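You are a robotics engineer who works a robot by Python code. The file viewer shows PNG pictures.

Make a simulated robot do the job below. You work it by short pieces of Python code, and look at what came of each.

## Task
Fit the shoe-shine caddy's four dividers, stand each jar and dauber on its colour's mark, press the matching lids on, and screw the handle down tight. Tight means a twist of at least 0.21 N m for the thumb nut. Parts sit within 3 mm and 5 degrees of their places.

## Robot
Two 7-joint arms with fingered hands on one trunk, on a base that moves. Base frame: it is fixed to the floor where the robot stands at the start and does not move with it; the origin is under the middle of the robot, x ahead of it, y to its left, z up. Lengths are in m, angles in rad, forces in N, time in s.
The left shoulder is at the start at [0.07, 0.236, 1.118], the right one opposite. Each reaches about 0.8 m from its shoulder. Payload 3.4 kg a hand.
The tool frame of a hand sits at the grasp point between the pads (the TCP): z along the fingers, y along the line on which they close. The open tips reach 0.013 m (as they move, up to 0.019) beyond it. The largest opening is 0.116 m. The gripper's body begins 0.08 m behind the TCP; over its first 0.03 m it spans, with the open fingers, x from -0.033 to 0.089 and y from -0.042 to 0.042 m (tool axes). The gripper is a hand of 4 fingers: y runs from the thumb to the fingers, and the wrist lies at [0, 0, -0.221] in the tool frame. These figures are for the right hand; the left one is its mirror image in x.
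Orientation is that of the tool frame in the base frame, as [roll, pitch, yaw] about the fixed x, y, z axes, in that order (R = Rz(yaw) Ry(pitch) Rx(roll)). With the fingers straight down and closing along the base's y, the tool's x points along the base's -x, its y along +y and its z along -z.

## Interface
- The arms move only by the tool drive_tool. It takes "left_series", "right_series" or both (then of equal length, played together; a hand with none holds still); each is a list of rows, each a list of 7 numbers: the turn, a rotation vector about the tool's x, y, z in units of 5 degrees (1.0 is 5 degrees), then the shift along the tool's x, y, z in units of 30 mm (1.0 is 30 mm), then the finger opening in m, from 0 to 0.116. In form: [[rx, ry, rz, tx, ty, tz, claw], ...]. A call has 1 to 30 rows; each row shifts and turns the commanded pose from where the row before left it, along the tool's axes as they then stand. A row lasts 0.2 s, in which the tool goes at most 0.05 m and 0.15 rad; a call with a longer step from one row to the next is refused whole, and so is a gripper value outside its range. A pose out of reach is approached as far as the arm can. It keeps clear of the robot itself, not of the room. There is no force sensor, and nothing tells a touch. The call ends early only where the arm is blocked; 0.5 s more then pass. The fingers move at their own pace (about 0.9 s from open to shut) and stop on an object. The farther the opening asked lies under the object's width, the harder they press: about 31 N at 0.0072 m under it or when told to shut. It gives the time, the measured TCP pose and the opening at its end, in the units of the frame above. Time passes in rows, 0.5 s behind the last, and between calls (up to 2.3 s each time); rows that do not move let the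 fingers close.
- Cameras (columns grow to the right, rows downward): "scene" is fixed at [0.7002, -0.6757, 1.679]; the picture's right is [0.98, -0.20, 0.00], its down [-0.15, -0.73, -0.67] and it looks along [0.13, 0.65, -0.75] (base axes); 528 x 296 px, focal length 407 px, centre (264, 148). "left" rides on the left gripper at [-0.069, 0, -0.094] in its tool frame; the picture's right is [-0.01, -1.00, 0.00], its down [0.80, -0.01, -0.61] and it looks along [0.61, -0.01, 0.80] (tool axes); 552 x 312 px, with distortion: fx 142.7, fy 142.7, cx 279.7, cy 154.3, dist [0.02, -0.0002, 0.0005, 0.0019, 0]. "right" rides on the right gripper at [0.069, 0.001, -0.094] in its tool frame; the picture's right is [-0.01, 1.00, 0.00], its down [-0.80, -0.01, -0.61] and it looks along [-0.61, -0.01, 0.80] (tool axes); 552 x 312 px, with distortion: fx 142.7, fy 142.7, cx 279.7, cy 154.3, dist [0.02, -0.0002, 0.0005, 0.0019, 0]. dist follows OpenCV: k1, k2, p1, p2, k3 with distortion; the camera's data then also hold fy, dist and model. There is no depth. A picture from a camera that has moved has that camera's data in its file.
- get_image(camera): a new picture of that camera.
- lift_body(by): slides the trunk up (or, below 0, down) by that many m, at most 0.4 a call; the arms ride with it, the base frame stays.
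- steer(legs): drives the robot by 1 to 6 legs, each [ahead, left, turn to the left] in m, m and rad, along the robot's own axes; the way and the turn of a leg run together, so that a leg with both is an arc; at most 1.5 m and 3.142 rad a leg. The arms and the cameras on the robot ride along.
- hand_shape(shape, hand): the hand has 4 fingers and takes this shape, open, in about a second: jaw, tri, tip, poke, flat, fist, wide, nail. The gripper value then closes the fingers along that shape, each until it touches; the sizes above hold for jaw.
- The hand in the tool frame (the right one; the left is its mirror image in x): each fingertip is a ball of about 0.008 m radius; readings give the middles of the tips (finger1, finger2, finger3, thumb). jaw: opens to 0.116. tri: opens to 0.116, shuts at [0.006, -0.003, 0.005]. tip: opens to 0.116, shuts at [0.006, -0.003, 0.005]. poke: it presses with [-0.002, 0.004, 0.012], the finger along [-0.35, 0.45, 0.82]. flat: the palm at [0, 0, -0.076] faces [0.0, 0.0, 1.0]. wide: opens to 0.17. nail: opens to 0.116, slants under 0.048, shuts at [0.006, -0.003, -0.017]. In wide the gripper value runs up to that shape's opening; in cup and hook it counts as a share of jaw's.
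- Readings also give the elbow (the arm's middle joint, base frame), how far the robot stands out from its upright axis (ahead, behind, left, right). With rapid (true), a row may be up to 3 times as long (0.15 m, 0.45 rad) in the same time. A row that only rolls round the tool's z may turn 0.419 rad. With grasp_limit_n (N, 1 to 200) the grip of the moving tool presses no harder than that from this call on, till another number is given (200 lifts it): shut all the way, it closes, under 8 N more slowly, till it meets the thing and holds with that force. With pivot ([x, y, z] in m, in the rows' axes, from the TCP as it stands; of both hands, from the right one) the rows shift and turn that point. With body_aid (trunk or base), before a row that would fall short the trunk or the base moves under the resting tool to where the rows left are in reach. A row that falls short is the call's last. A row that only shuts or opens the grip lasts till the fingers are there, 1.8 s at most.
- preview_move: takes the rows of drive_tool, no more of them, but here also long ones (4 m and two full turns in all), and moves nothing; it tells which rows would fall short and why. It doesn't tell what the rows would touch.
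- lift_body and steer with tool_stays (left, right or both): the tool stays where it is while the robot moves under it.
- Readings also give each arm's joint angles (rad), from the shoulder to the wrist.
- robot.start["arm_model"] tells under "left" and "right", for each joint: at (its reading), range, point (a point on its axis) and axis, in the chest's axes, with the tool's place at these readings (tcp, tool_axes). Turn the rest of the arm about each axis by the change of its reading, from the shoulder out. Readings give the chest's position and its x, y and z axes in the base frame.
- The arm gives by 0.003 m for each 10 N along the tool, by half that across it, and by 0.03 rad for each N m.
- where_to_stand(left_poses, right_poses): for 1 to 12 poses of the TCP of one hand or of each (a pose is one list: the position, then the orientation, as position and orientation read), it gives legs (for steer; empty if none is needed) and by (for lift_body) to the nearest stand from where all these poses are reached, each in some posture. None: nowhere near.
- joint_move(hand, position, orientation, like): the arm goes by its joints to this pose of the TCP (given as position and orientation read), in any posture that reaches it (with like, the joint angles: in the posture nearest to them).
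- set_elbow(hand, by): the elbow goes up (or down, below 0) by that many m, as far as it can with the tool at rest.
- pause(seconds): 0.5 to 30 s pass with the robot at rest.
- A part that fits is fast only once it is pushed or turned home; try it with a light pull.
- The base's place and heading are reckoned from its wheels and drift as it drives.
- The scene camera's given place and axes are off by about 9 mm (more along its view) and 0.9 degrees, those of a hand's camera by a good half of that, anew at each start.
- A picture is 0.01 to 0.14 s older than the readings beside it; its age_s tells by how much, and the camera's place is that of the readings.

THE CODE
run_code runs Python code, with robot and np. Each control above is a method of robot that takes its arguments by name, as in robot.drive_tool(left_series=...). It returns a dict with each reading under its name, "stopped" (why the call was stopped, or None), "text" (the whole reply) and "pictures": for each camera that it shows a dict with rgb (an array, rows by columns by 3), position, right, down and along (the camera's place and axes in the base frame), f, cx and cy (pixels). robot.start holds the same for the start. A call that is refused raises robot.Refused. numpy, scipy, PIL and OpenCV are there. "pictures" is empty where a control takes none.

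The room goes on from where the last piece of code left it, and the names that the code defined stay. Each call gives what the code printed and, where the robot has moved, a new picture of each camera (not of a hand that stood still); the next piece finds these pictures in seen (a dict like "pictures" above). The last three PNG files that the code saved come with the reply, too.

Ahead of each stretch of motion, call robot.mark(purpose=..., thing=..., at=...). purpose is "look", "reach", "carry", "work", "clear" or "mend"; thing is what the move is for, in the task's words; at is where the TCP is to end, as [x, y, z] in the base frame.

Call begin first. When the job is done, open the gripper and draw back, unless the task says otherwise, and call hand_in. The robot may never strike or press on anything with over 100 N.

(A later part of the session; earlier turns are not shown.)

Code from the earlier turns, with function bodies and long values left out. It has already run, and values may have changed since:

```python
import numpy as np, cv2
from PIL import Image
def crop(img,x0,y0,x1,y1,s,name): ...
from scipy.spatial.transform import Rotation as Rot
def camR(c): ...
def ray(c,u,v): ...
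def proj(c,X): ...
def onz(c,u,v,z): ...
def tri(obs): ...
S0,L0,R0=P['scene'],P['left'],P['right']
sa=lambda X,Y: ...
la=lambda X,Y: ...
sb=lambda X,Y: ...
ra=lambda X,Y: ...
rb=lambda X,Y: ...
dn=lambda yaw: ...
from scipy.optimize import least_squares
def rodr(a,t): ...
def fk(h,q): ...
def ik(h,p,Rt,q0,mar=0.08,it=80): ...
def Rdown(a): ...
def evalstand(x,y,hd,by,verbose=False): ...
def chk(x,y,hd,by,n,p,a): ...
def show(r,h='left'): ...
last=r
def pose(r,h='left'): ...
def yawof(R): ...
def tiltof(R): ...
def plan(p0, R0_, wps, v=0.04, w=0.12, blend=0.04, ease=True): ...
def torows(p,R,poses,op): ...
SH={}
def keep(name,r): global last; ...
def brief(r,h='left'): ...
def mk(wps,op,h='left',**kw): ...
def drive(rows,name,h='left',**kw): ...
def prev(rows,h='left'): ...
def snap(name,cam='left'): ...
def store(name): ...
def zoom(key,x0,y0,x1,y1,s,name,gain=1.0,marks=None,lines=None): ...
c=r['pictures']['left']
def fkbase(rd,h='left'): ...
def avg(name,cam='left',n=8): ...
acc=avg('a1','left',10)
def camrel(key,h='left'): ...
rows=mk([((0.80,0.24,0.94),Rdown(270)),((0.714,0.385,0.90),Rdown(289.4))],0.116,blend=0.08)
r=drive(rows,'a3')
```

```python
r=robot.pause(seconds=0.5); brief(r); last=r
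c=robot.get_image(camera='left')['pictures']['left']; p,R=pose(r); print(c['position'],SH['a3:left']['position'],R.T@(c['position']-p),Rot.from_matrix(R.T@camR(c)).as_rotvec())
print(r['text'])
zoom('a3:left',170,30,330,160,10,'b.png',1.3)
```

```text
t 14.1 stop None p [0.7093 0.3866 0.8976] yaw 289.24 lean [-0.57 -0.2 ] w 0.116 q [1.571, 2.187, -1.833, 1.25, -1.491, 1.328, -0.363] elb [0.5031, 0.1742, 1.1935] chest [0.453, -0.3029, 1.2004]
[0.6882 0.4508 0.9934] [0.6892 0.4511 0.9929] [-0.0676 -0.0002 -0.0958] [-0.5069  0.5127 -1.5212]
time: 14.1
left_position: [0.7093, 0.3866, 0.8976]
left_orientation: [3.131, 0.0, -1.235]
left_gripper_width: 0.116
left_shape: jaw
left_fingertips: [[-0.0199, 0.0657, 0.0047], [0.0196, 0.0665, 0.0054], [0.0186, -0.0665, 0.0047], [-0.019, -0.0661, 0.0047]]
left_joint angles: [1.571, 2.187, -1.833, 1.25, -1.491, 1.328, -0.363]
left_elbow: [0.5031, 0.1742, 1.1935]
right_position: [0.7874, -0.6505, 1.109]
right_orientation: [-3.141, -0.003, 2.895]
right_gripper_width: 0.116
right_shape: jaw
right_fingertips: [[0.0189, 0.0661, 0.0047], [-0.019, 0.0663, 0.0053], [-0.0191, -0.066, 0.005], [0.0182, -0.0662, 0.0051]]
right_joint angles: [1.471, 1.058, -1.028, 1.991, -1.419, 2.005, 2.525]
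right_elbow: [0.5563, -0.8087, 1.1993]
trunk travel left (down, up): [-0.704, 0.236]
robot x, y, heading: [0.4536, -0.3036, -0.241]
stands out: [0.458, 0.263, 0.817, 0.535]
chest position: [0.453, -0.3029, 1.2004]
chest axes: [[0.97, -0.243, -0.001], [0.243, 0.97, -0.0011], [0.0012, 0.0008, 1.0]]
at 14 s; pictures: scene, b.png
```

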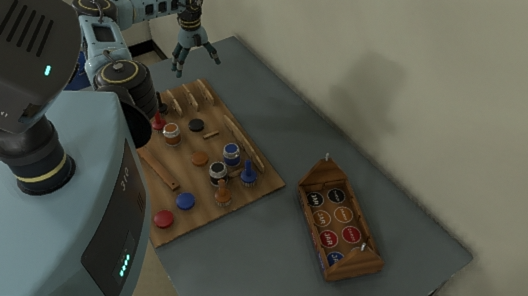

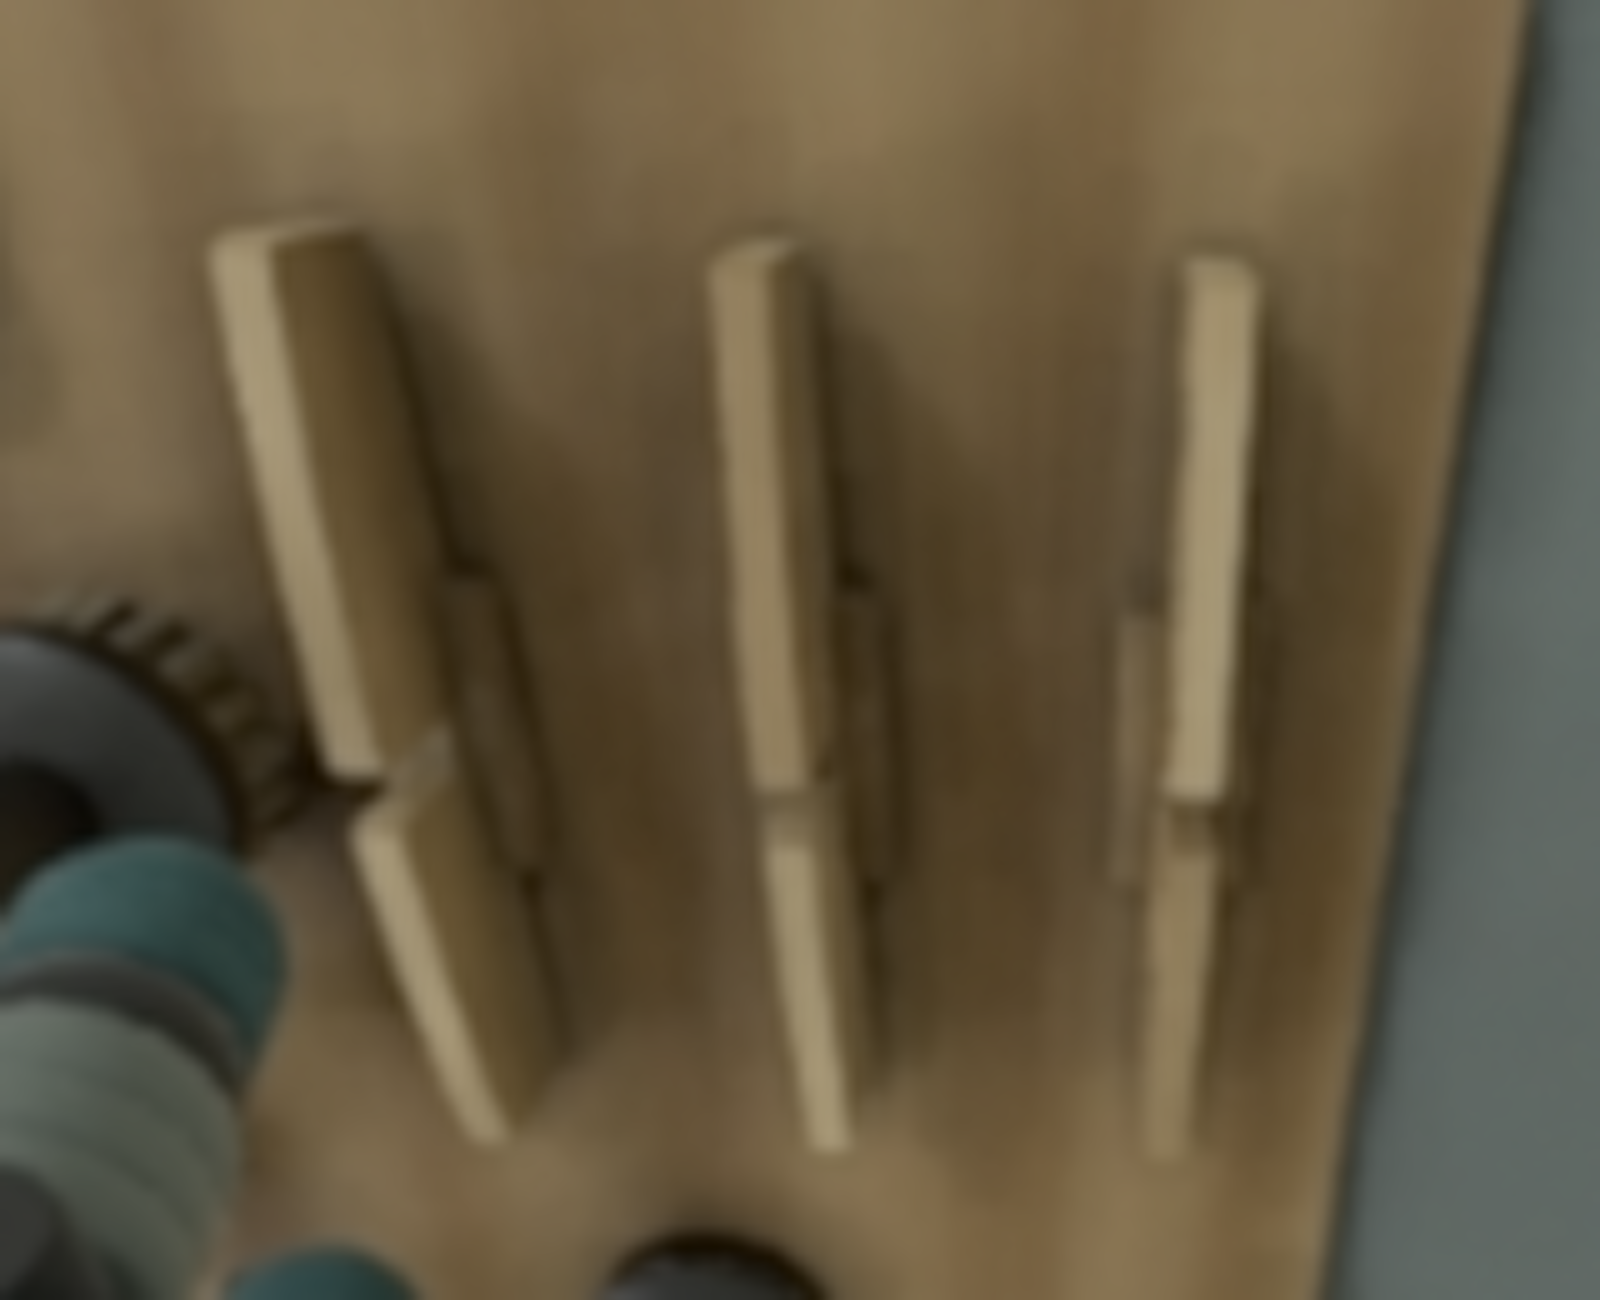

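```python
from scipy.ndimage import map_coordinates, gaussian_filter1d
SH['s:left']=dict(L0,rgb=np.array(L0['rgb']),read=robot.start); SH['s:right']=dict(R0,rgb=np.array(R0['rgb']),read=robot.start); SH['s:scene']=dict(S0,rgb=np.array(S0['rgb']),read=robot.start)
def samp(img,uv):
    uv=np.asarray(uv); img=np.asarray(img,np.float32)
    return np.stack([map_coordinates(img[...,k],[uv[...,1]-.5,uv[...,0]-.5],order=1,mode='nearest') for k in range(3)],-1)
def rectify(c,cen,half,z,res=0.0004,ang=0):
    # top view: picture right = direction ang, picture up = ang+90
    hx,hy=(half,half) if np.isscalar(half) else half
    a=np.radians(ang); ex=np.array([np.cos(a),np.sin(a),0]); ey=np.array([-np.sin(a),np.cos(a),0])
    gx=np.arange(-hx,hx,res)+res/2; gy=-(np.arange(-hy,hy,res)+res/2)
    G=np.array([cen[0],cen[1],z])+gx[None,:,None]*ex+gy[:,None,None]*ey
    uv=proj(c,G.reshape(-1,3)).reshape(len(gy),len(gx),2).astype(np.float32)-.5
    return cv2.remap(np.asarray(c['rgb'],np.float32),uv[...,0],uv[...,1],cv2.INTER_CUBIC)
def fitcirc(c,cen,rad,mode='ridge',win=0.004,arc=(0,360),fixr=False,it=3,chan=None):
    cen=np.array(cen,float); th=np.radians(np.arange(arc[0],arc[1],5.))
    for k in range(it):
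        rr=rad+np.linspace(-win,win,41)
        G=cen+np.stack([np.cos(th)[:,None]*rr,np.sin(th)[:,None]*rr,0*th[:,None]*rr],-1)
        V=samp(c['rgb'],proj(c,G.reshape(-1,3))).reshape(len(th),len(rr),3)
        if mode=='ridge': s=gaussian_filter1d(V.min(2),1.5,axis=1)
        else:
            g=gaussian_filter1d(V,1.5,axis=1,order=1)
            s=np.linalg.norm(g,axis=2) if chan is None else g@np.array(chan,float)
        j=np.argmax(s[:,1:-1],1)+1; i=np.arange(len(th)); den=s[i,j-1]-2*s[i,j]+s[i,j+1]
        off=np.where(den<0,0.5*(s[i,j-1]-s[i,j+1])/np.minimum(den,-1e-9),0).clip(-1,1)
        rj=rr[j]+off*(rr[1]-rr[0]); ok=(j>1)&(j<len(rr)-2)
        Q=cen[:2]+np.stack([np.cos(th),np.sin(th)],1)*rj[:,None]; Q=Q[ok]
        f=lambda x:np.linalg.norm(Q-x[:2],axis=1)-(rad if fixr else x[2])
        o=least_squares(f,np.r_[cen[:2],rad],loss='cauchy',f_scale=0.0003,x_scale=0.001)
        cen[:2]=o.x[:2]
        if not fixr: rad=o.x[2]
        win=max(0.002,win*0.7)
    res=f(o.x); return cen,rad,float(np.median(np.abs(res))),int((np.abs(res)<0.0007).sum())
OBS={}
def addobs(n,key,u,v,s=0.4): OBS.setdefault(n,{})[key]=(u,v,s)
cols=['blk','br','red','blu']
pk={'a1:left':([(515,289),(746,321),(966,351),(1179,378),(533,527),(733,551),(923,572),(1107,592)],lambda X,Y:(145+X/6,10+Y/6)),
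    'a0:left':([(445,503),(628,452),(812,397),(1003,338),(553,708),(714,663),(882,618),(1057,571)],lambda X,Y:(150+X/9,5+Y/9)),
    'a3:scene':([(450,446),(508,597),(573,757),None,(282,476),(335,627),(388,790),None],lambda X,Y:(280+X/8,140+Y/8)),
    'a1:right':([(735,425),(552,463),None,None,None,None,None,None],lambda X,Y:(380+X/8,55+Y/8))}
for key,(L,f) in pk.items():
    for i,q in enumerate(L):
        if q is None: continue
        n='m'+'dj'[i//4]+cols[i%4]; c=SH[key]
        cen,rad,e,k=fitcirc(c,onz(c,*f(*q),0.767),0.024)
        addobs(n,key,*proj(c,cen)[0],0.15 if 'right' not in key else 0.3); print(key,n,cen,round(rad,5),round(e,5),k)
zoom('a3:scene',140,65,295,255,7,'a.png',1.3)
zoom('a2:left',0,0,330,210,5,'b.png',1.3)
zoom('a3:left',30,10,330,250,6,'c.png',1.3)
```

```text
a1:left mdblk [ 1.0285 -0.0905  0.767 ] 0.0241 0.00014 71
a1:left mdbr [ 1.0282 -0.1521  0.767 ] 0.02389 0.00016 72
a1:left mdred [ 1.0278 -0.2137  0.767 ] 0.02385 0.00023 72
a1:left mdblu [ 1.0275 -0.2746  0.767 ] 0.02352 0.00018 72
a1:left mjblk [ 0.9671 -0.0903  0.767 ] 0.02394 0.00029 64
a1:left mjbr [ 0.967  -0.1519  0.767 ] 0.02381 0.00025 70
a1:left mjred [ 0.9669 -0.2131  0.767 ] 0.02363 0.00027 72
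a1:left mjblu [ 0.9668 -0.274   0.767 ] 0.02344 0.00017 72
a0:left mdblk [ 1.0328 -0.0873  0.767 ] 0.0237 0.00049 54
a0:left mdbr [ 1.0322 -0.1486  0.767 ] 0.02373 0.00042 57
a0:left mdred [ 1.0319 -0.2096  0.767 ] 0.0235 0.00033 64
a0:left mdblu [ 1.0312 -0.2704  0.767 ] 0.02366 0.00025 65
a0:left mjblk [ 0.9717 -0.0877  0.767 ] 0.02409 0.0004 48
a0:left mjbr [ 0.9719 -0.1482  0.767 ] 0.0234 0.00036 53
a0:left mjred [ 0.9712 -0.2092  0.767 ] 0.02331 0.00051 45
a0:left mjblu [ 0.971 -0.27   0.767] 0.02342 0.00024 69
a3:scene mdblk [ 1.0183 -0.0861  0.767 ] 0.02362 0.00057 43
a3:scene mdbr [ 1.0186 -0.1469  0.767 ] 0.0235 0.00037 56
a3:scene mdred [ 1.0188 -0.2073  0.767 ] 0.02334 0.00037 53
a3:scene mjblk [ 0.9583 -0.086   0.767 ] 0.0232 0.00031 52
a3:scene mjbr [ 0.9581 -0.1468  0.767 ] 0.02341 0.00041 46
a3:scene mjred [ 0.9584 -0.2074  0.767 ] 0.02353 0.00044 50
a1:right mdblk [ 1.0193 -0.12    0.767 ] 0.02267 0.00045 47
a1:right mdbr [ 1.0204 -0.177   0.767 ] 0.02232 0.00046 47
at 14 s; pictures: a.png, b.png, c.png
```

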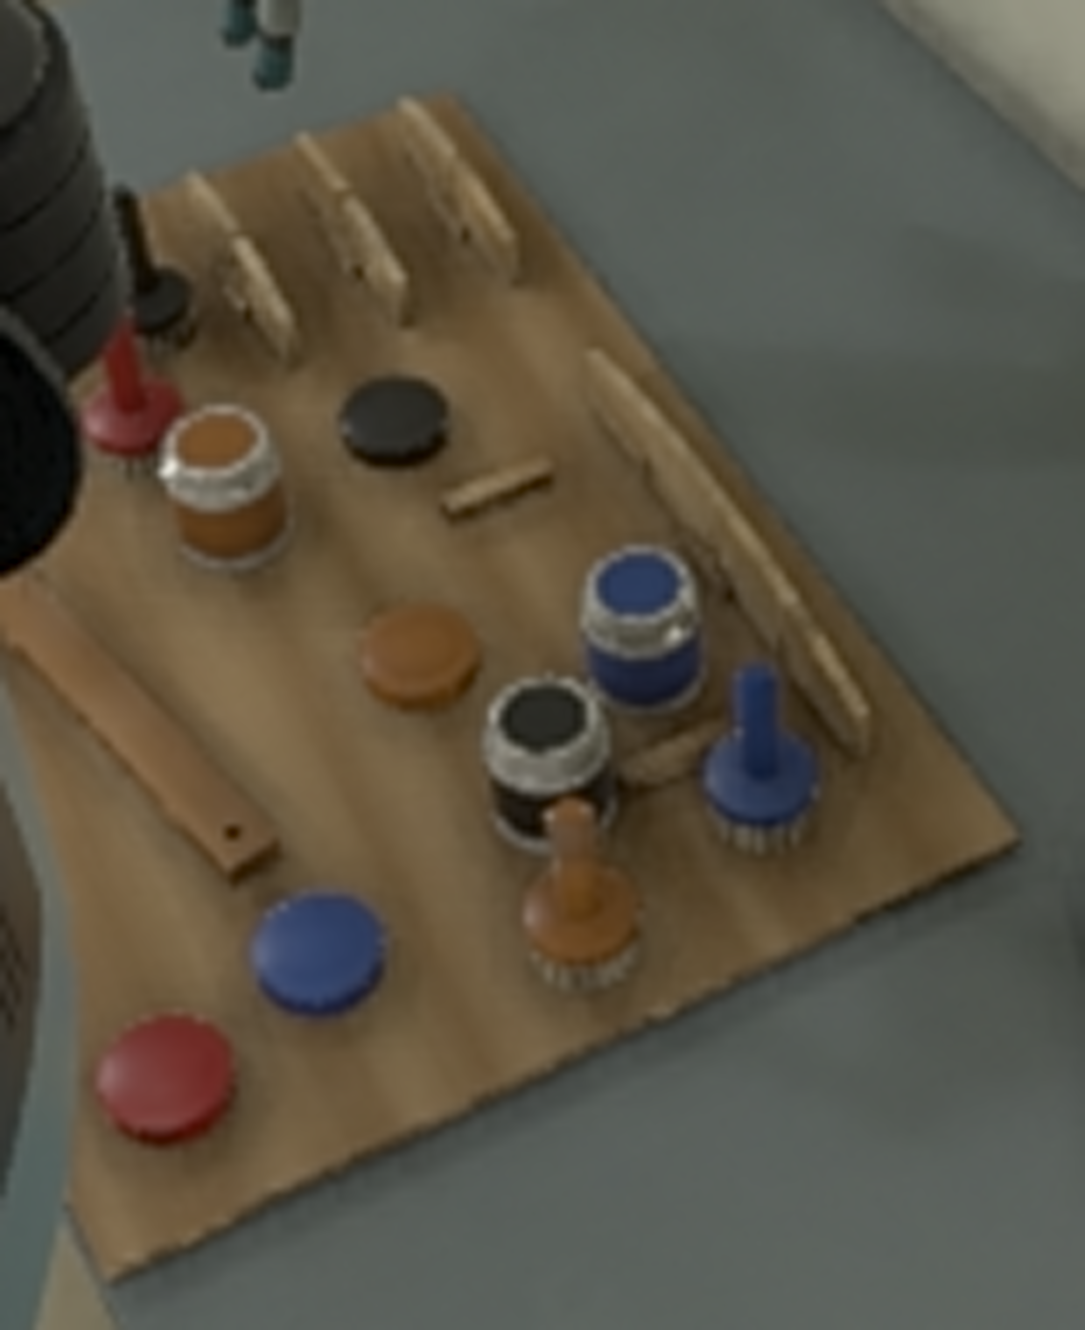

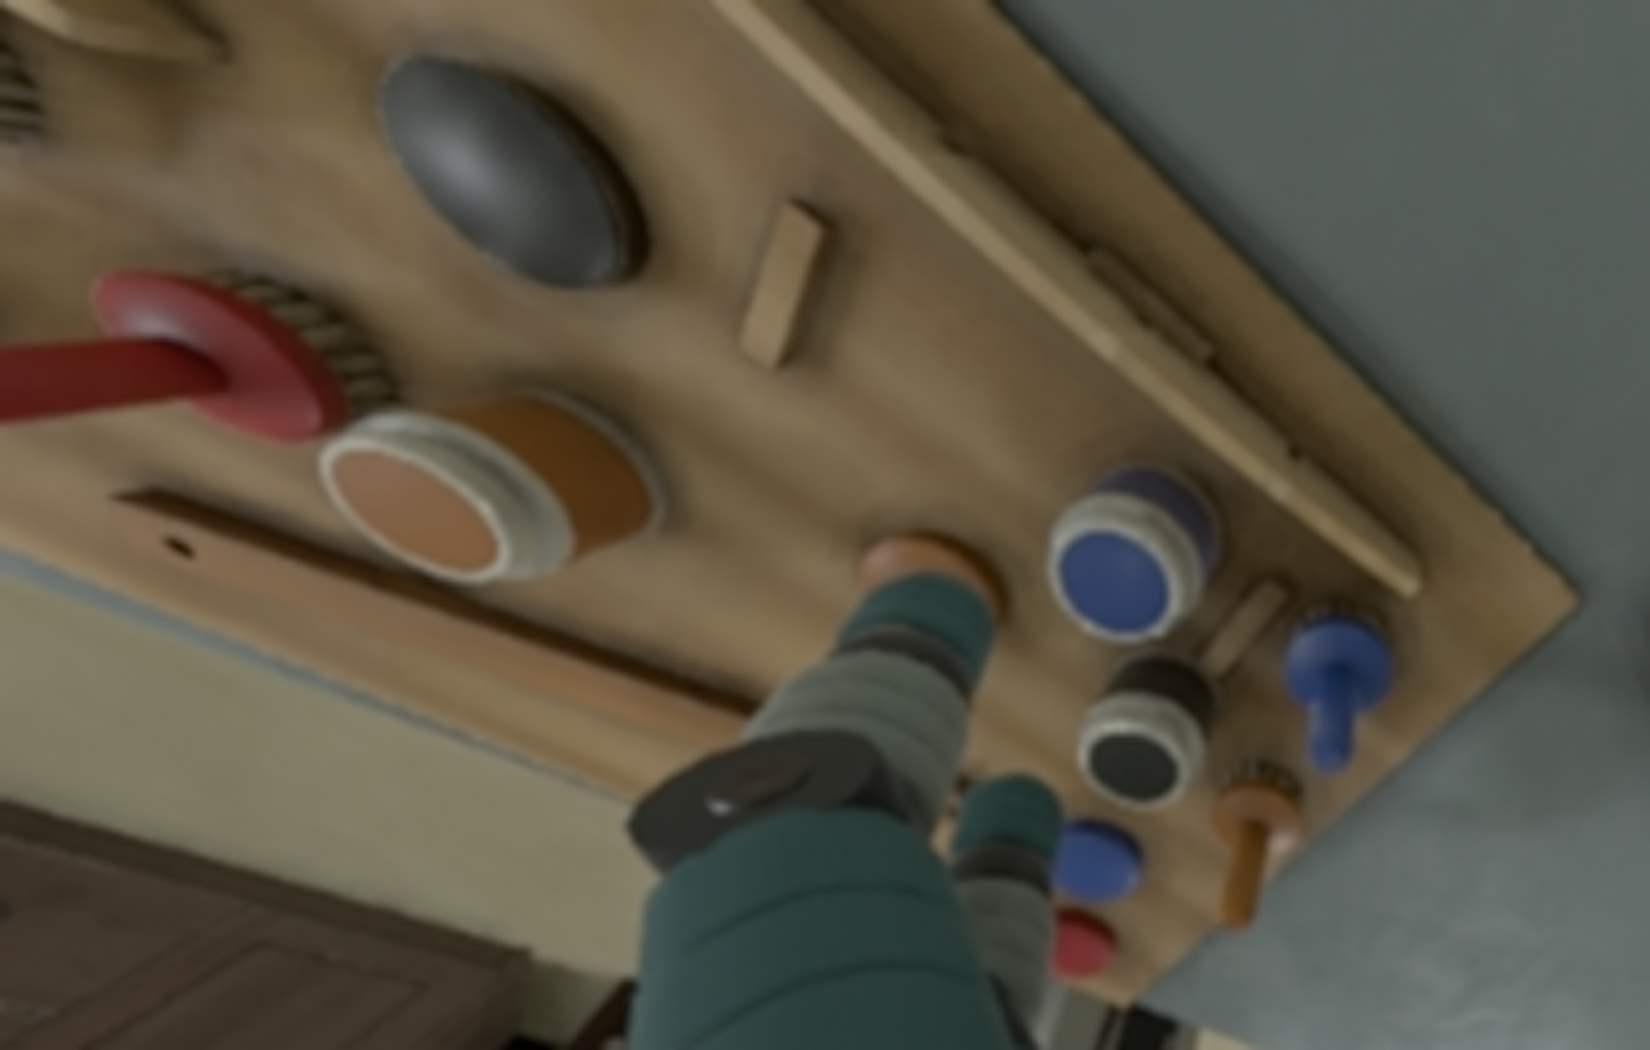

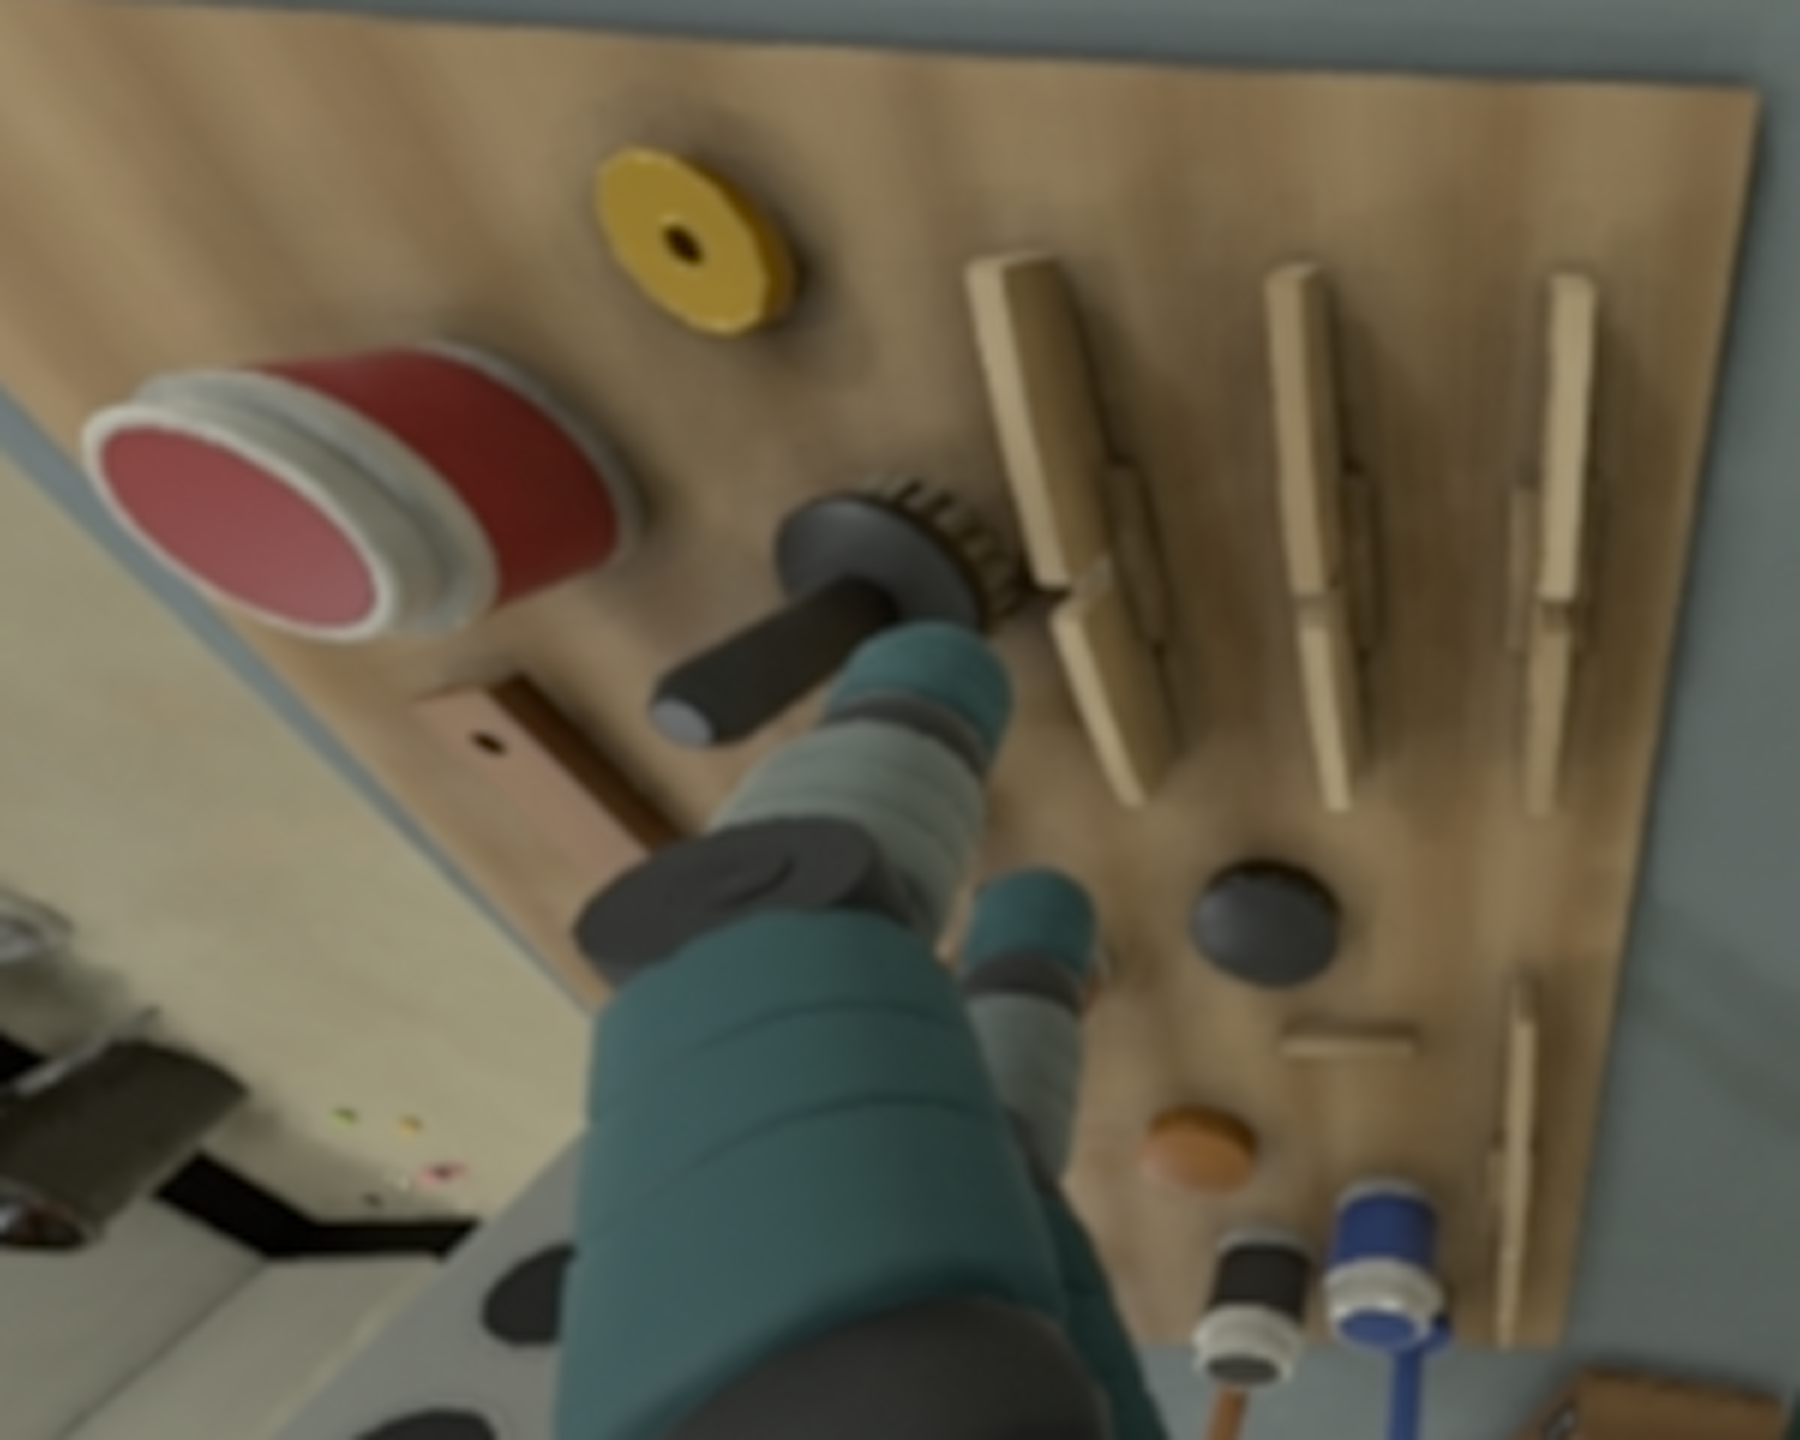

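```python
RM0=Rot.from_rotvec([-0.5085,0.5128,-1.519]).as_matrix(); TM0=np.array([-0.0691,0.0004,-0.0945])
K0={k:SH['a1:left'][k] for k in('f','fy','cx','cy','dist')}
def toolcam(tm=TM0,Rm=RM0,**kw):
    return dict(K0,position=np.array(tm),right=Rm[:,0],down=Rm[:,1],along=Rm[:,2],**kw)
def sphere_outline(c,X,r,n=48):
    d=np.array(X)-c['position']; D=np.linalg.norm(d); d/=D; a=np.cross(d,[0.3,0.5,0.8]); a/=np.linalg.norm(a); b=np.cross(d,a); s=r/D
    th=np.linspace(0,2*np.pi,n+1); return proj(c,c['position']+d*np.sqrt(1-s*s)+s*(np.cos(th)[:,None]*a+np.sin(th)[:,None]*b))
def circ3(c,cen,r,n=60):
    th=np.linspace(0,2*np.pi,n+1); return proj(c,np.array(cen)+r*np.stack([np.cos(th),np.sin(th),0*th],1))
tc=toolcam(); tips=np.array(last['left_fingertips'])
ls=[sphere_outline(tc,t,0.008) for t in tips]
A=zoom('a1:left',155,105,225,195,10,'a.png',1.5,lines=ls); B=zoom('a3:left',330,105,400,195,10,'a.png',1.5,lines=ls)
Image.fromarray(np.hstack([A,B])).save('a.png')
A=zoom('a3:left',155,105,225,195,10,'b.png',1.5); B=zoom('a1:left',330,105,400,195,10,'b.png',1.5)
Image.fromarray(np.hstack([A,B])).save('b.png')
```

```text
at 14 s; pictures: a.png, b.png
```

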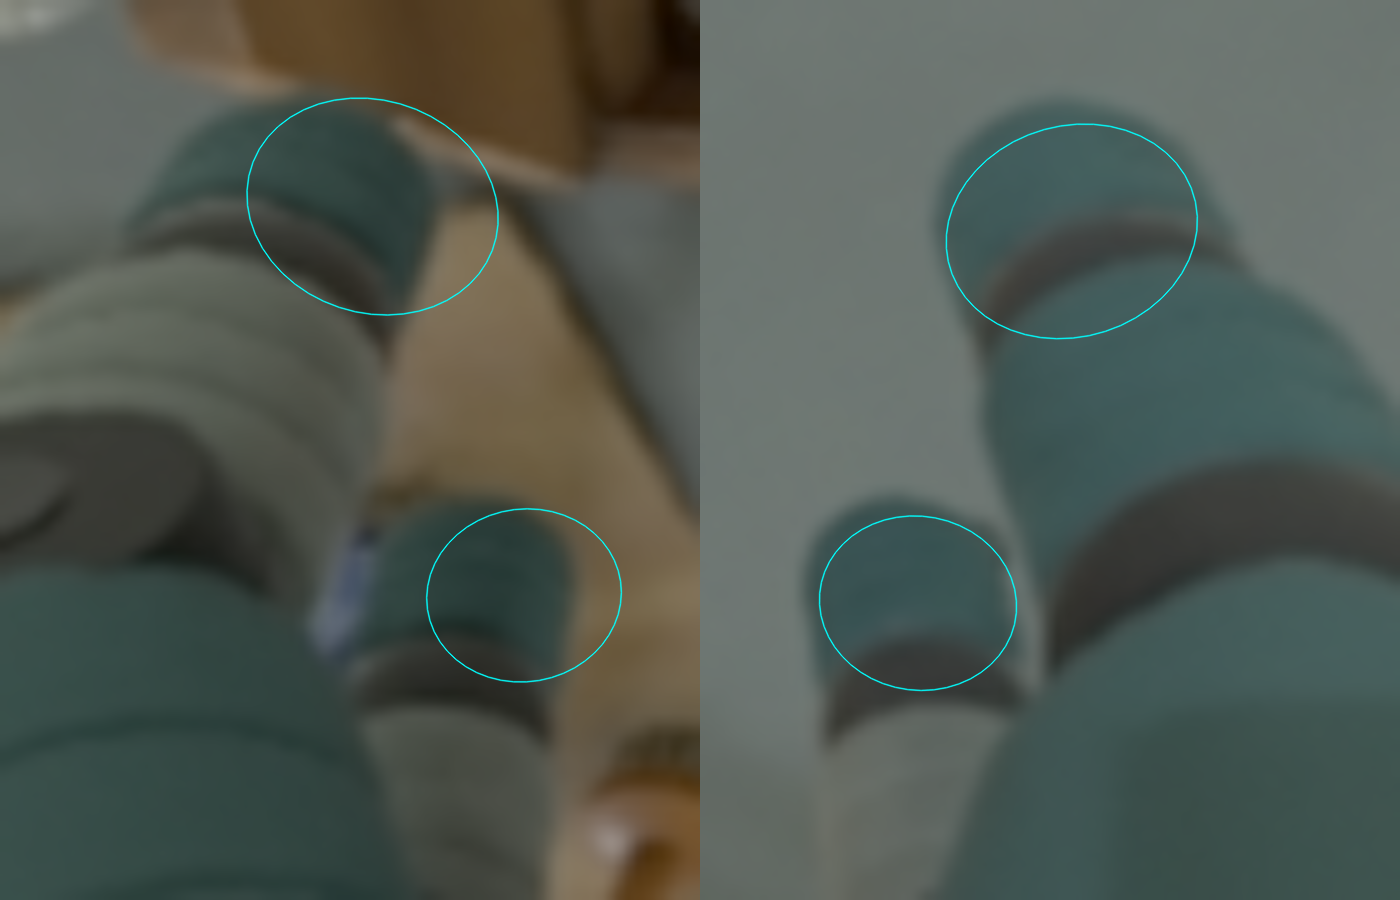

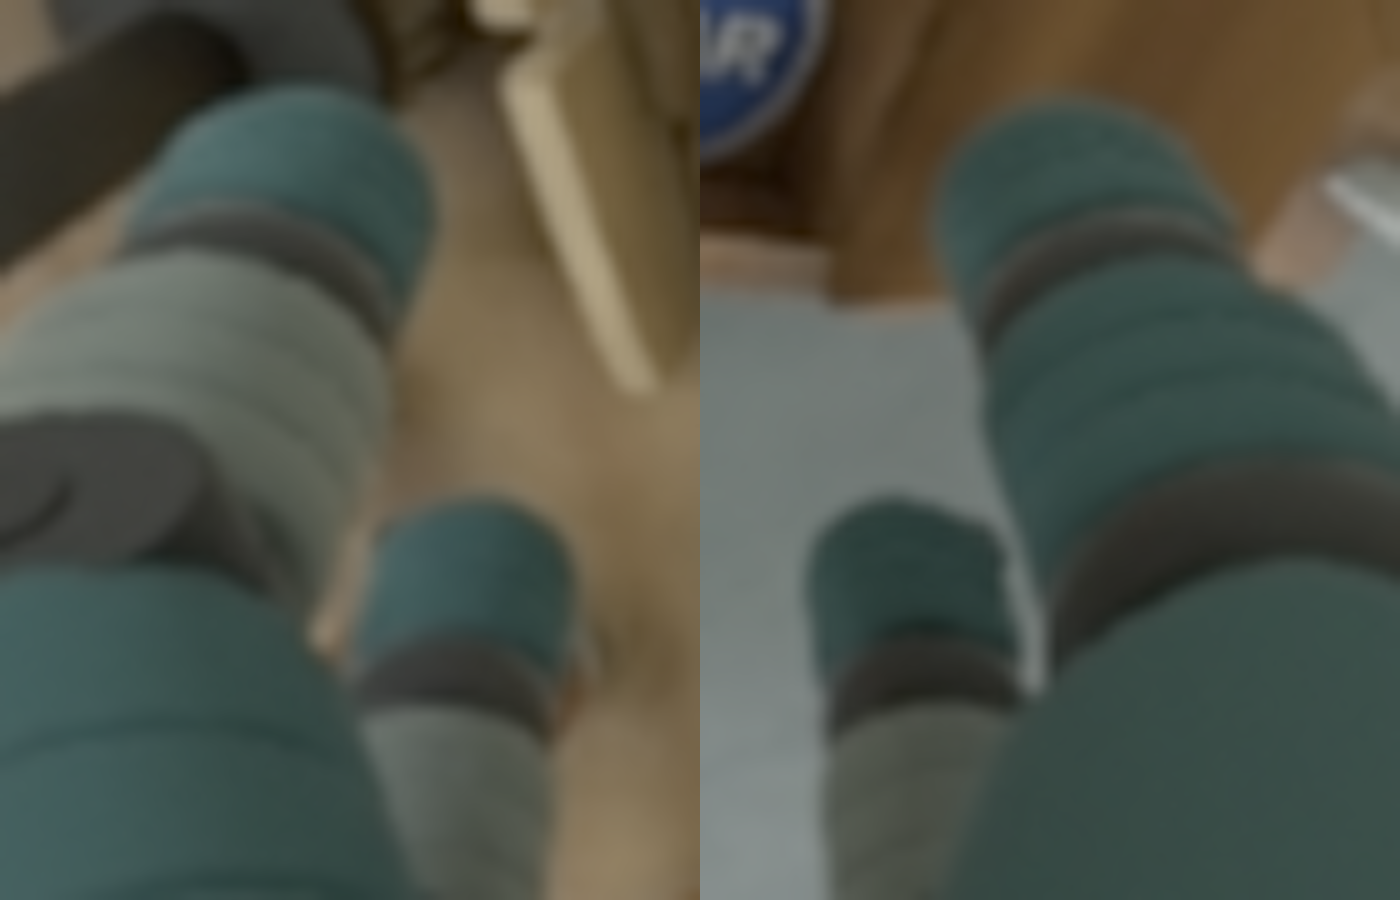

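```python
def edgepts(key,c0,r0,arc,win=2.5):
    th=np.radians(np.arange(arc[0],arc[1],8.)); rr=r0+np.linspace(-win,win,41)
    uv=np.array(c0)+np.stack([np.cos(th)[:,None]*rr,np.sin(th)[:,None]*rr],-1)
    V=samp(SH[key]['rgb'],uv); s=np.linalg.norm(gaussian_filter1d(V,3,axis=1,order=1),axis=2); j=s.argmax(1)
    return uv[np.arange(len(th)),j]
TIP=[((-.019,.066,.005),edgepts('a2:left',(186,124.8),11.8,(-20,21))),((-.019,.066,.005),edgepts('a3:left',(186,124.8),11.8,(-115,15))),
     ((-.019,-.066,.005),edgepts('a3:left',(366,126),11.8,(165,295))),((.019,.066,.005),edgepts('a3:left',(202.7,163.5),9.3,(-130,10))),((.019,-.066,.005),edgepts('a1:left',(350.3,163.5),9.3,(170,285)))][1:]
def many(key,f,d,s):
    for n,q in d.items(): addobs(n,key,*f(*q),s)
many('a3:scene',lambda X,Y:(140+X/7,65+Y/7),dict(bc3=(1020,840),bc2=(112,1283),bc4=(452,91),h2=(233,832),dblu=(756,675),dbr=(568,811),dblk=(124,193),
   s3a=(404,103),s3b=(510,238),s2a=(302,137),s2b=(400,280),s1a=(192,176),s1b=(288,318),la=(594,353),lb=(862,712)),0.5)
many('a3:scene',lambda X,Y:(85+X/6,65+Y/6),dict(nut1=(283,684),nut2=(388,208),h1=(249,412),bc1=(70,303),dred=(425,262)),0.4)
many('a3:scene',lambda X,Y:(280+X/8,140+Y/8),dict(stLt=(377,115),stLb=(370,160),stRt=(672,835),stRb=(658,880)),0.5)
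many('a2:left',lambda X,Y:(X/5,Y/5),dict(bc3=(1582,598),h1=(178,547),dblu=(1330,757),dbr=(1238,917),lb=(1410,592)),0.5)
many('a2:left',lambda X,Y:(X/3,Y/3),dict(stLt=(1263,453),stLb=(1225,432)),0.7)
many('a3:left',lambda X,Y:(30+X/6,10+Y/6),dict(bc4=(1760,93),nut2=(682,243),h1=(488,743),dblk=(680,720),bc3=(1560,1345),s3a=(1575,278),s3b=(1540,813),s2a=(1283,275),s2b=(1337,808),s1a=(983,268),s1b=(1132,803),la=(1522,1017),lb=(1505,1345)),0.5)
many('a1:left',lambda X,Y:(145+X/6,10+Y/6),dict(stLt=(55,572),stLb=(150,533),stRt=(1592,738),stRb=(1497,685),bc3=(350,690)),0.7)
many('a0:left',lambda X,Y:(150+X/9,5+Y/9),dict(stLt=(143,748),stLb=(200,727),stRt=(1150,455)),0.6)
many('s:left',lambda X,Y:(100+X/4,Y/4),dict(nut1=(796,313),nut2=(209,198),h1=(508,345),h2=(896,62),bc2=(1178,200),dred=(380,125),dblk=(182,92)),0.4)
for n,key,uv in [('jbr','a3:scene',(140+216/7,65+439/7)),('jblu','a3:scene',(140+638/7,65+582/7)),('jblk','a3:scene',(140+543/7,65+718/7)),('jred','s:scene',(85+270/6,65+238/6)),
   ('jbr','a2:left',(83,101.6)),('jblu','a2:left',(222.4,116)),('jblk','a2:left',(226.6,153)),('jred','a3:left',(30+235/6,10+527/6)),('jred','s:left',(100+326/4,80))]:
    c=SH[key]; cen,rad,e,k=fitcirc(c,onz(c,*uv,0.815),0.016,'edge',win=0.003,chan=(1,1,1)); print(n,key,cen,round(rad,5),round(e,5),k)
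    addobs(n,key.replace('s:scene','a3:scene'),*proj(c,cen)[0],0.25)
addobs('jblu','a3:left',30+1378/6,10+1326/6,.4); addobs('jblk','a3:left',30+1238/6,10+1368/6,.4)
def mkcam(c,p,R,**kw):
    d=dict(c); d.update(position=np.array(p),right=R[:,0],down=R[:,1],along=R[:,2]); d.update(kw); return d
def toolpose(key):
    # best guess of the tool's pose at a picture: mean of the camera's given pose and the reading
    c=SH[key]; R1=camR(c)@RM0.T; p1=c['position']-R1@TM0; p2,R2=pose(c['read'])
    return (p1+p2)/2,Rot.from_matrix([R1,R2]).mean().as_matrix()
rv=lambda x:Rot.from_rotvec(x).as_matrix()
CAL={}
def BA(verbose=True,tipw=0.35):
    keys=sorted({k for o in OBS.values() for k in o if k.endswith('left')})
    names=[n for n,o in OBS.items() if len([k for k in o if not k.endswith('right')])>=2]
    X0=np.array([tri([(SH[k],u,v) for k,(u,v,s) in OBS[n].items() if not k.endswith('right')])[0] for n in names])
    TP={k:toolpose(k) for k in keys}; nk=len(keys)
    def unpack(x):
        tm=TM0+x[:3]; Rm=rv(x[3:6])@RM0; cams={}
        cams['a3:scene']=mkcam(SH['a3:scene'],S0['position']+x[6:9],rv(x[9:12])@camR(S0)); tp={}
        for i,k in enumerate(keys):
            d=x[14+6*i:20+6*i]; p=TP[k][0]+d[:3]; R=rv(d[3:])@TP[k][1]; tp[k]=(p,R); cams[k]=mkcam(SH[k],p+R@tm,R@Rm)
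        return tm,Rm,cams,x[14+6*nk:].reshape(-1,3),tp
    def res(x,info=False):
        tm,Rm,cams,X,tp=unpack(x); out=[x[:3]/.003,x[3:6]/.006,x[6:9]/.012,x[9:12]/.015,[(x[12])/.0004,x[13]/.0005]]; det={}
        for i,k in enumerate(keys):
            d=x[14+6*i:20+6*i]; out.append(d/np.array([.02,.02,.0007,.0015,.0015,.02] if k=='s:left' else [.0006]*3+[.0015]*3))
        for k,c in cams.items():
            idx=[i for i,n in enumerate(names) if k in OBS[n]]
            if not idx: continue
            o=np.array([OBS[names[i]][k] for i in idx]); e=proj(c,X[idx])-o[:,:2]; z=e/o[:,2:]
            out.append((z/np.sqrt(np.sqrt(1+(z**2).sum(1,keepdims=True)/4))).ravel()); det[k]={names[i]:np.round(ee,1).tolist() for i,ee in zip(idx,e) if np.abs(ee).max()>0.6}
        tc=toolcam(tm,Rm); te=[]
        for t,E in TIPN:
            d=np.array(t)+[0,0,x[13]]-tm; D=np.linalg.norm(d); a=(np.arccos((E@Rm.T)@(d/D))-np.arcsin((0.008+x[12])/D))*142.7
            out.append(a/tipw/np.sqrt(len(a)/3)); te.append(round(float(np.sqrt((a**2).mean())),2))
        mi=[i for i,n in enumerate(names) if n[0]=='m']; out.append((X[mi,2]-X[mi,2].mean())/.0002)
        ji=[i for i,n in enumerate(names) if n[0]=='j']; out.append((X[ji,2]-X[ji,2].mean())/.0002)
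        si=[i for i,n in enumerate(names) if n in('s1a','s1b','s2a','s2b','s3a','s3b')]; out.append((X[si,2]-X[si,2].mean())/.0004)
        si=[i for i,n in enumerate(names) if n[:2]=='bc']; out.append((X[si,2]-X[si,2].mean())/.0004)
        if info: return det,te
        return np.concatenate([np.ravel(o) for o in out])
    idc=toolcam(np.zeros(3),np.eye(3)); TIPN=[(t,np.array([ray(idc,u,v)[1] for u,v in E])) for t,E in TIP]
    o=least_squares(res,np.r_[np.zeros(14+6*nk),X0.ravel()],x_scale=1e-3); x=o.x
    tm,Rm,cams,X,tp=unpack(x); sd=np.sqrt(np.diag(np.linalg.inv(o.jac.T@o.jac)))
    CAL.update(tm=tm,Rm=Rm,cams=cams,X=dict(zip(names,X)),tp=tp)
    if verbose:
        print('cost',o.cost*2,len(o.fun)-len(x)); print('mount',x[:6],'sd',sd[:6]); print('scene',x[6:12],'tip',x[12:14])
        for i,k in enumerate(keys): print(k,x[14+6*i:20+6*i])
        print(res(x,True))
        for i,n in enumerate(names): print(n,X[i],np.round(sd[14+6*nk+3*i:][:3]*1000,1))
BA()
```

```text
jbr a3:scene [0.5945 0.2133 0.815 ] 0.01731 0.00069 36
jblu a3:scene [0.7594 0.0973 0.815 ] 0.01737 0.00046 47
jblk a3:scene [0.7131 0.0362 0.815 ] 0.01741 0.00041 50
jred s:scene [0.4729 0.3427 0.815 ] 0.01708 0.00057 41
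jbr a2:left [0.5898 0.2071 0.815 ] 0.01871 0.0004 49
jblu a2:left [0.762  0.0846 0.815 ] 0.01821 0.00023 62
jblk a2:left [0.7139 0.0217 0.815 ] 0.01768 0.00034 53
jred a3:left [0.471  0.3137 0.815 ] 0.01937 0.00025 64
jred s:left [0.4833 0.3427 0.815 ] 0.01774 0.00039 54
cost 52.07967448886417 165
mount [ 0.0023 -0.001   0.002   0.0116  0.0062 -0.0027] sd [0.0003 0.0004 0.0007 0.002  0.0022 0.0015]
scene [ 0.0043 -0.0024 -0.0084  0.0008 -0.0028 -0.0064] tip [-0.0003 -0.0001]
a0:left [ 0.0002  0.     -0.      0.     -0.0008  0.0003]
a1:left [-0.0003 -0.0001  0.     -0.0001  0.0006 -0.0001]
a2:left [ 0.0001  0.0001 -0.0002 -0.0005 -0.0005  0.0009]
a3:left [ 0.0001  0.      0.0001 -0.0004  0.0001 -0.0007]
s:left [ 0.0094 -0.0069  0.0002 -0.0004 -0.0002 -0.0036]
({'a3:scene': {'s3a': [-0.0, -0.7], 'dred': [-0.6, 0.3], 'stRb': [-0.8, -0.1]}, 'a0:left': {'stRt': [-0.0, 1.2]}, 'a1:left': {'bc3': [0.6, -0.4]}, 'a2:left': {}, 'a3:left': {'lb': [-0.6, 0.4]}, 's:left': {}}, [0.25, 0.19, 0.14, 0.29])
mdblk [ 1.0246 -0.098   0.7724] [0.7 0.7 1.3]
mdbr [ 1.0243 -0.1577  0.7724] [0.7 0.7 1.3]
mdred [ 1.0241 -0.2175  0.7725] [0.7 0.7 1.3]
mdblu [ 1.0238 -0.2772  0.7724] [0.8 0.7 1.3]
mjblk [ 0.965  -0.0979  0.7725] [0.7 0.7 1.3]
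mjbr [ 0.9648 -0.1576  0.7724] [0.7 0.7 1.3]
mjred [ 0.9646 -0.2172  0.7724] [0.7 0.7 1.3]
mjblu [ 0.9644 -0.2769  0.7724] [0.8 0.7 1.3]
bc3 [ 0.9029 -0.0297  0.7659] [0.9 1.  1.3]
bc2 [ 0.5447 -0.1529  0.7657] [1.4 1.5 1.4]
bc4 [0.7322 0.4812 0.7659] [0.9 0.9 1.4]
h2 [0.5998 0.0235 0.7809] [1.1 1.2 2.2]
dblu [0.8047 0.003  0.8505] [1.  1.1 1.6]
dbr [ 0.7277 -0.0468  0.8501] [1.2 1.2 1.6]
dblk [0.5788 0.3301 0.8523] [0.8 0.8 1.1]
s3a [0.7075 0.4433 0.7958] [0.8 0.8 1.4]
s3b [0.7461 0.3295 0.7959] [1.  1.1 1.3]
s2a [0.6562 0.4251 0.7958] [0.8 0.8 1.4]
s2b [0.6935 0.3119 0.7959] [0.9 1.2 1.3]
s1a [0.604  0.4068 0.7958] [0.9 0.8 1.4]
s1b [0.6411 0.2948 0.796 ] [0.9 1.3 1.3]
la [0.7724 0.2488 0.7937] [1.1 1.4 1.6]
lb [0.8482 0.0208 0.7963] [0.9 1.  1.6]
nut1 [0.4905 0.062  0.7817] [1.2 1.3 2.3]
nut2 [0.5427 0.3869 0.7804] [1.  0.8 1.4]
h1 [0.4716 0.2428 0.7811] [1.  0.9 1.4]
dred [0.5714 0.2523 0.8551] [0.9 2.  3.3]
stLt [ 0.9945 -0.0587  0.906 ] [0.6 0.9 1.1]
stLb [ 0.9943 -0.0612  0.886 ] [0.7 0.9 1.2]
stRt [ 0.9939 -0.3145  0.9086] [0.9 1.  1.4]
stRb [ 0.9926 -0.3143  0.8851] [1.  1.2 1.6]
jbr [0.6088 0.196  0.8235] [0.9 0.7 1.1]
jblu [0.7699 0.081  0.8235] [0.6 0.6 1.1]
jblk [0.7239 0.0208 0.8235] [0.7 0.7 1.1]
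jred [0.4906 0.322  0.8236] [0.9 0.8 1.1]
at 14 s; pictures: none, as the robot has not moved
```

```python
def cam(key):
    if key.endswith('scene'): return dict(CAL['cams']['a3:scene'],rgb=SH[key]['rgb'])
    if key in CAL['cams']: return dict(CAL['cams'][key],rgb=SH[key]['rgb'])
    p,R=toolpose(key); return mkcam(SH[key],p+R@CAL['tm'],R@CAL['Rm'])
def grid(img,half,res,step=0.01,gain=1.4,lab=True):
    hx,hy=(half,half) if np.isscalar(half) else half
    a=np.clip(255*(np.clip(img,0,255)/255)**(1/gain),0,255).astype(np.uint8).copy(); H,W=a.shape[:2]
    for i in range(-int(hx/step),int(hx/step)+1):
        for j in range(-int(hy/step),int(hy/step)+1):
            cv2.circle(a,(int(round((hx+i*step)/res-.5)),int(round((hy-j*step)/res-.5))),2 if (i==0 or j==0) else 1,(0,255,255) if (i==0 or j==0) else (0,255,0),-1)
    return a
f1=lambda X,Y:(cam('a1:left'),145+X/6,10+Y/6); f0=lambda X,Y:(cam('a0:left'),150+X/9,5+Y/9); fs=lambda X,Y:(cam('a3:scene'),280+X/8,140+Y/8)
for n,o in dict(far1=[f1(610,166),f0(445,367),fs(577,461)],far2=[f1(884,209),f0(644,305),fs(635,612)],far3=[f1(1143,245),f0(853,243),fs(705,783)],
   near1=[f1(620,668),f0(648,797)],near2=[f1(818,686),f0(815,750),fs(280,676)],near3=[f1(1003,705),f0(990,706),fs(338,858)],
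   endL=[f1(400,427),f0(412,648),fs(350,355)],cornerFL=[f1(243,48),f0(190,398)],cornerFR=[f1(1475,240),f0(1105,110),fs(833,985)],cornerNR=[f0(1217,690),fs(358,1052)]).items(): print(n,*tri(o))
CC=np.mean([CAL['X'][n] for n in CAL['X'] if n[0]=='m'],0); print(CC)
im=rectify(cam('a1:left'),CC,(0.145,0.08),0.802,0.0002,ang=-90); Image.fromarray(grid(im,(0.145,0.08),0.0002)).save('a.png')
im=rectify(cam('a3:left'),(0.6748,0.3685),(0.075,0.075),0.7959,0.00015,ang=288.45); Image.fromarray(grid(im,0.075,0.00015)).save('b.png')
```

```text
far1 [ 1.0537 -0.1274  0.798 ] [0.0002, 0.0005, 0.0007]
far2 [ 1.0526 -0.1873  0.7994] [0.0007, 0.0005, 0.001]
far3 [ 1.0522 -0.2475  0.7984] [0.0009, 0.0003, 0.0007]
near1 [ 0.9373 -0.1276  0.8   ] [0.0008, 0.0008]
near2 [ 0.9372 -0.1872  0.799 ] [0.0005, 0.0013, 0.001]
near3 [ 0.9362 -0.2472  0.7961] [0.0014, 0.0009, 0.0008]
endL [ 0.9949 -0.0729  0.7959] [0.0012, 0.0029, 0.0018]
cornerFL [ 1.0629 -0.0546  0.7993] [0.0, 0.0]
cornerFR [ 1.0608 -0.3189  0.8045] [0.0003, 0.0004, 0.0002]
cornerNR [ 0.9238 -0.3162  0.8087] [0.0045, 0.0045]
[ 0.9945 -0.1875  0.7724]
at 14 s; pictures: a.png, b.png
```

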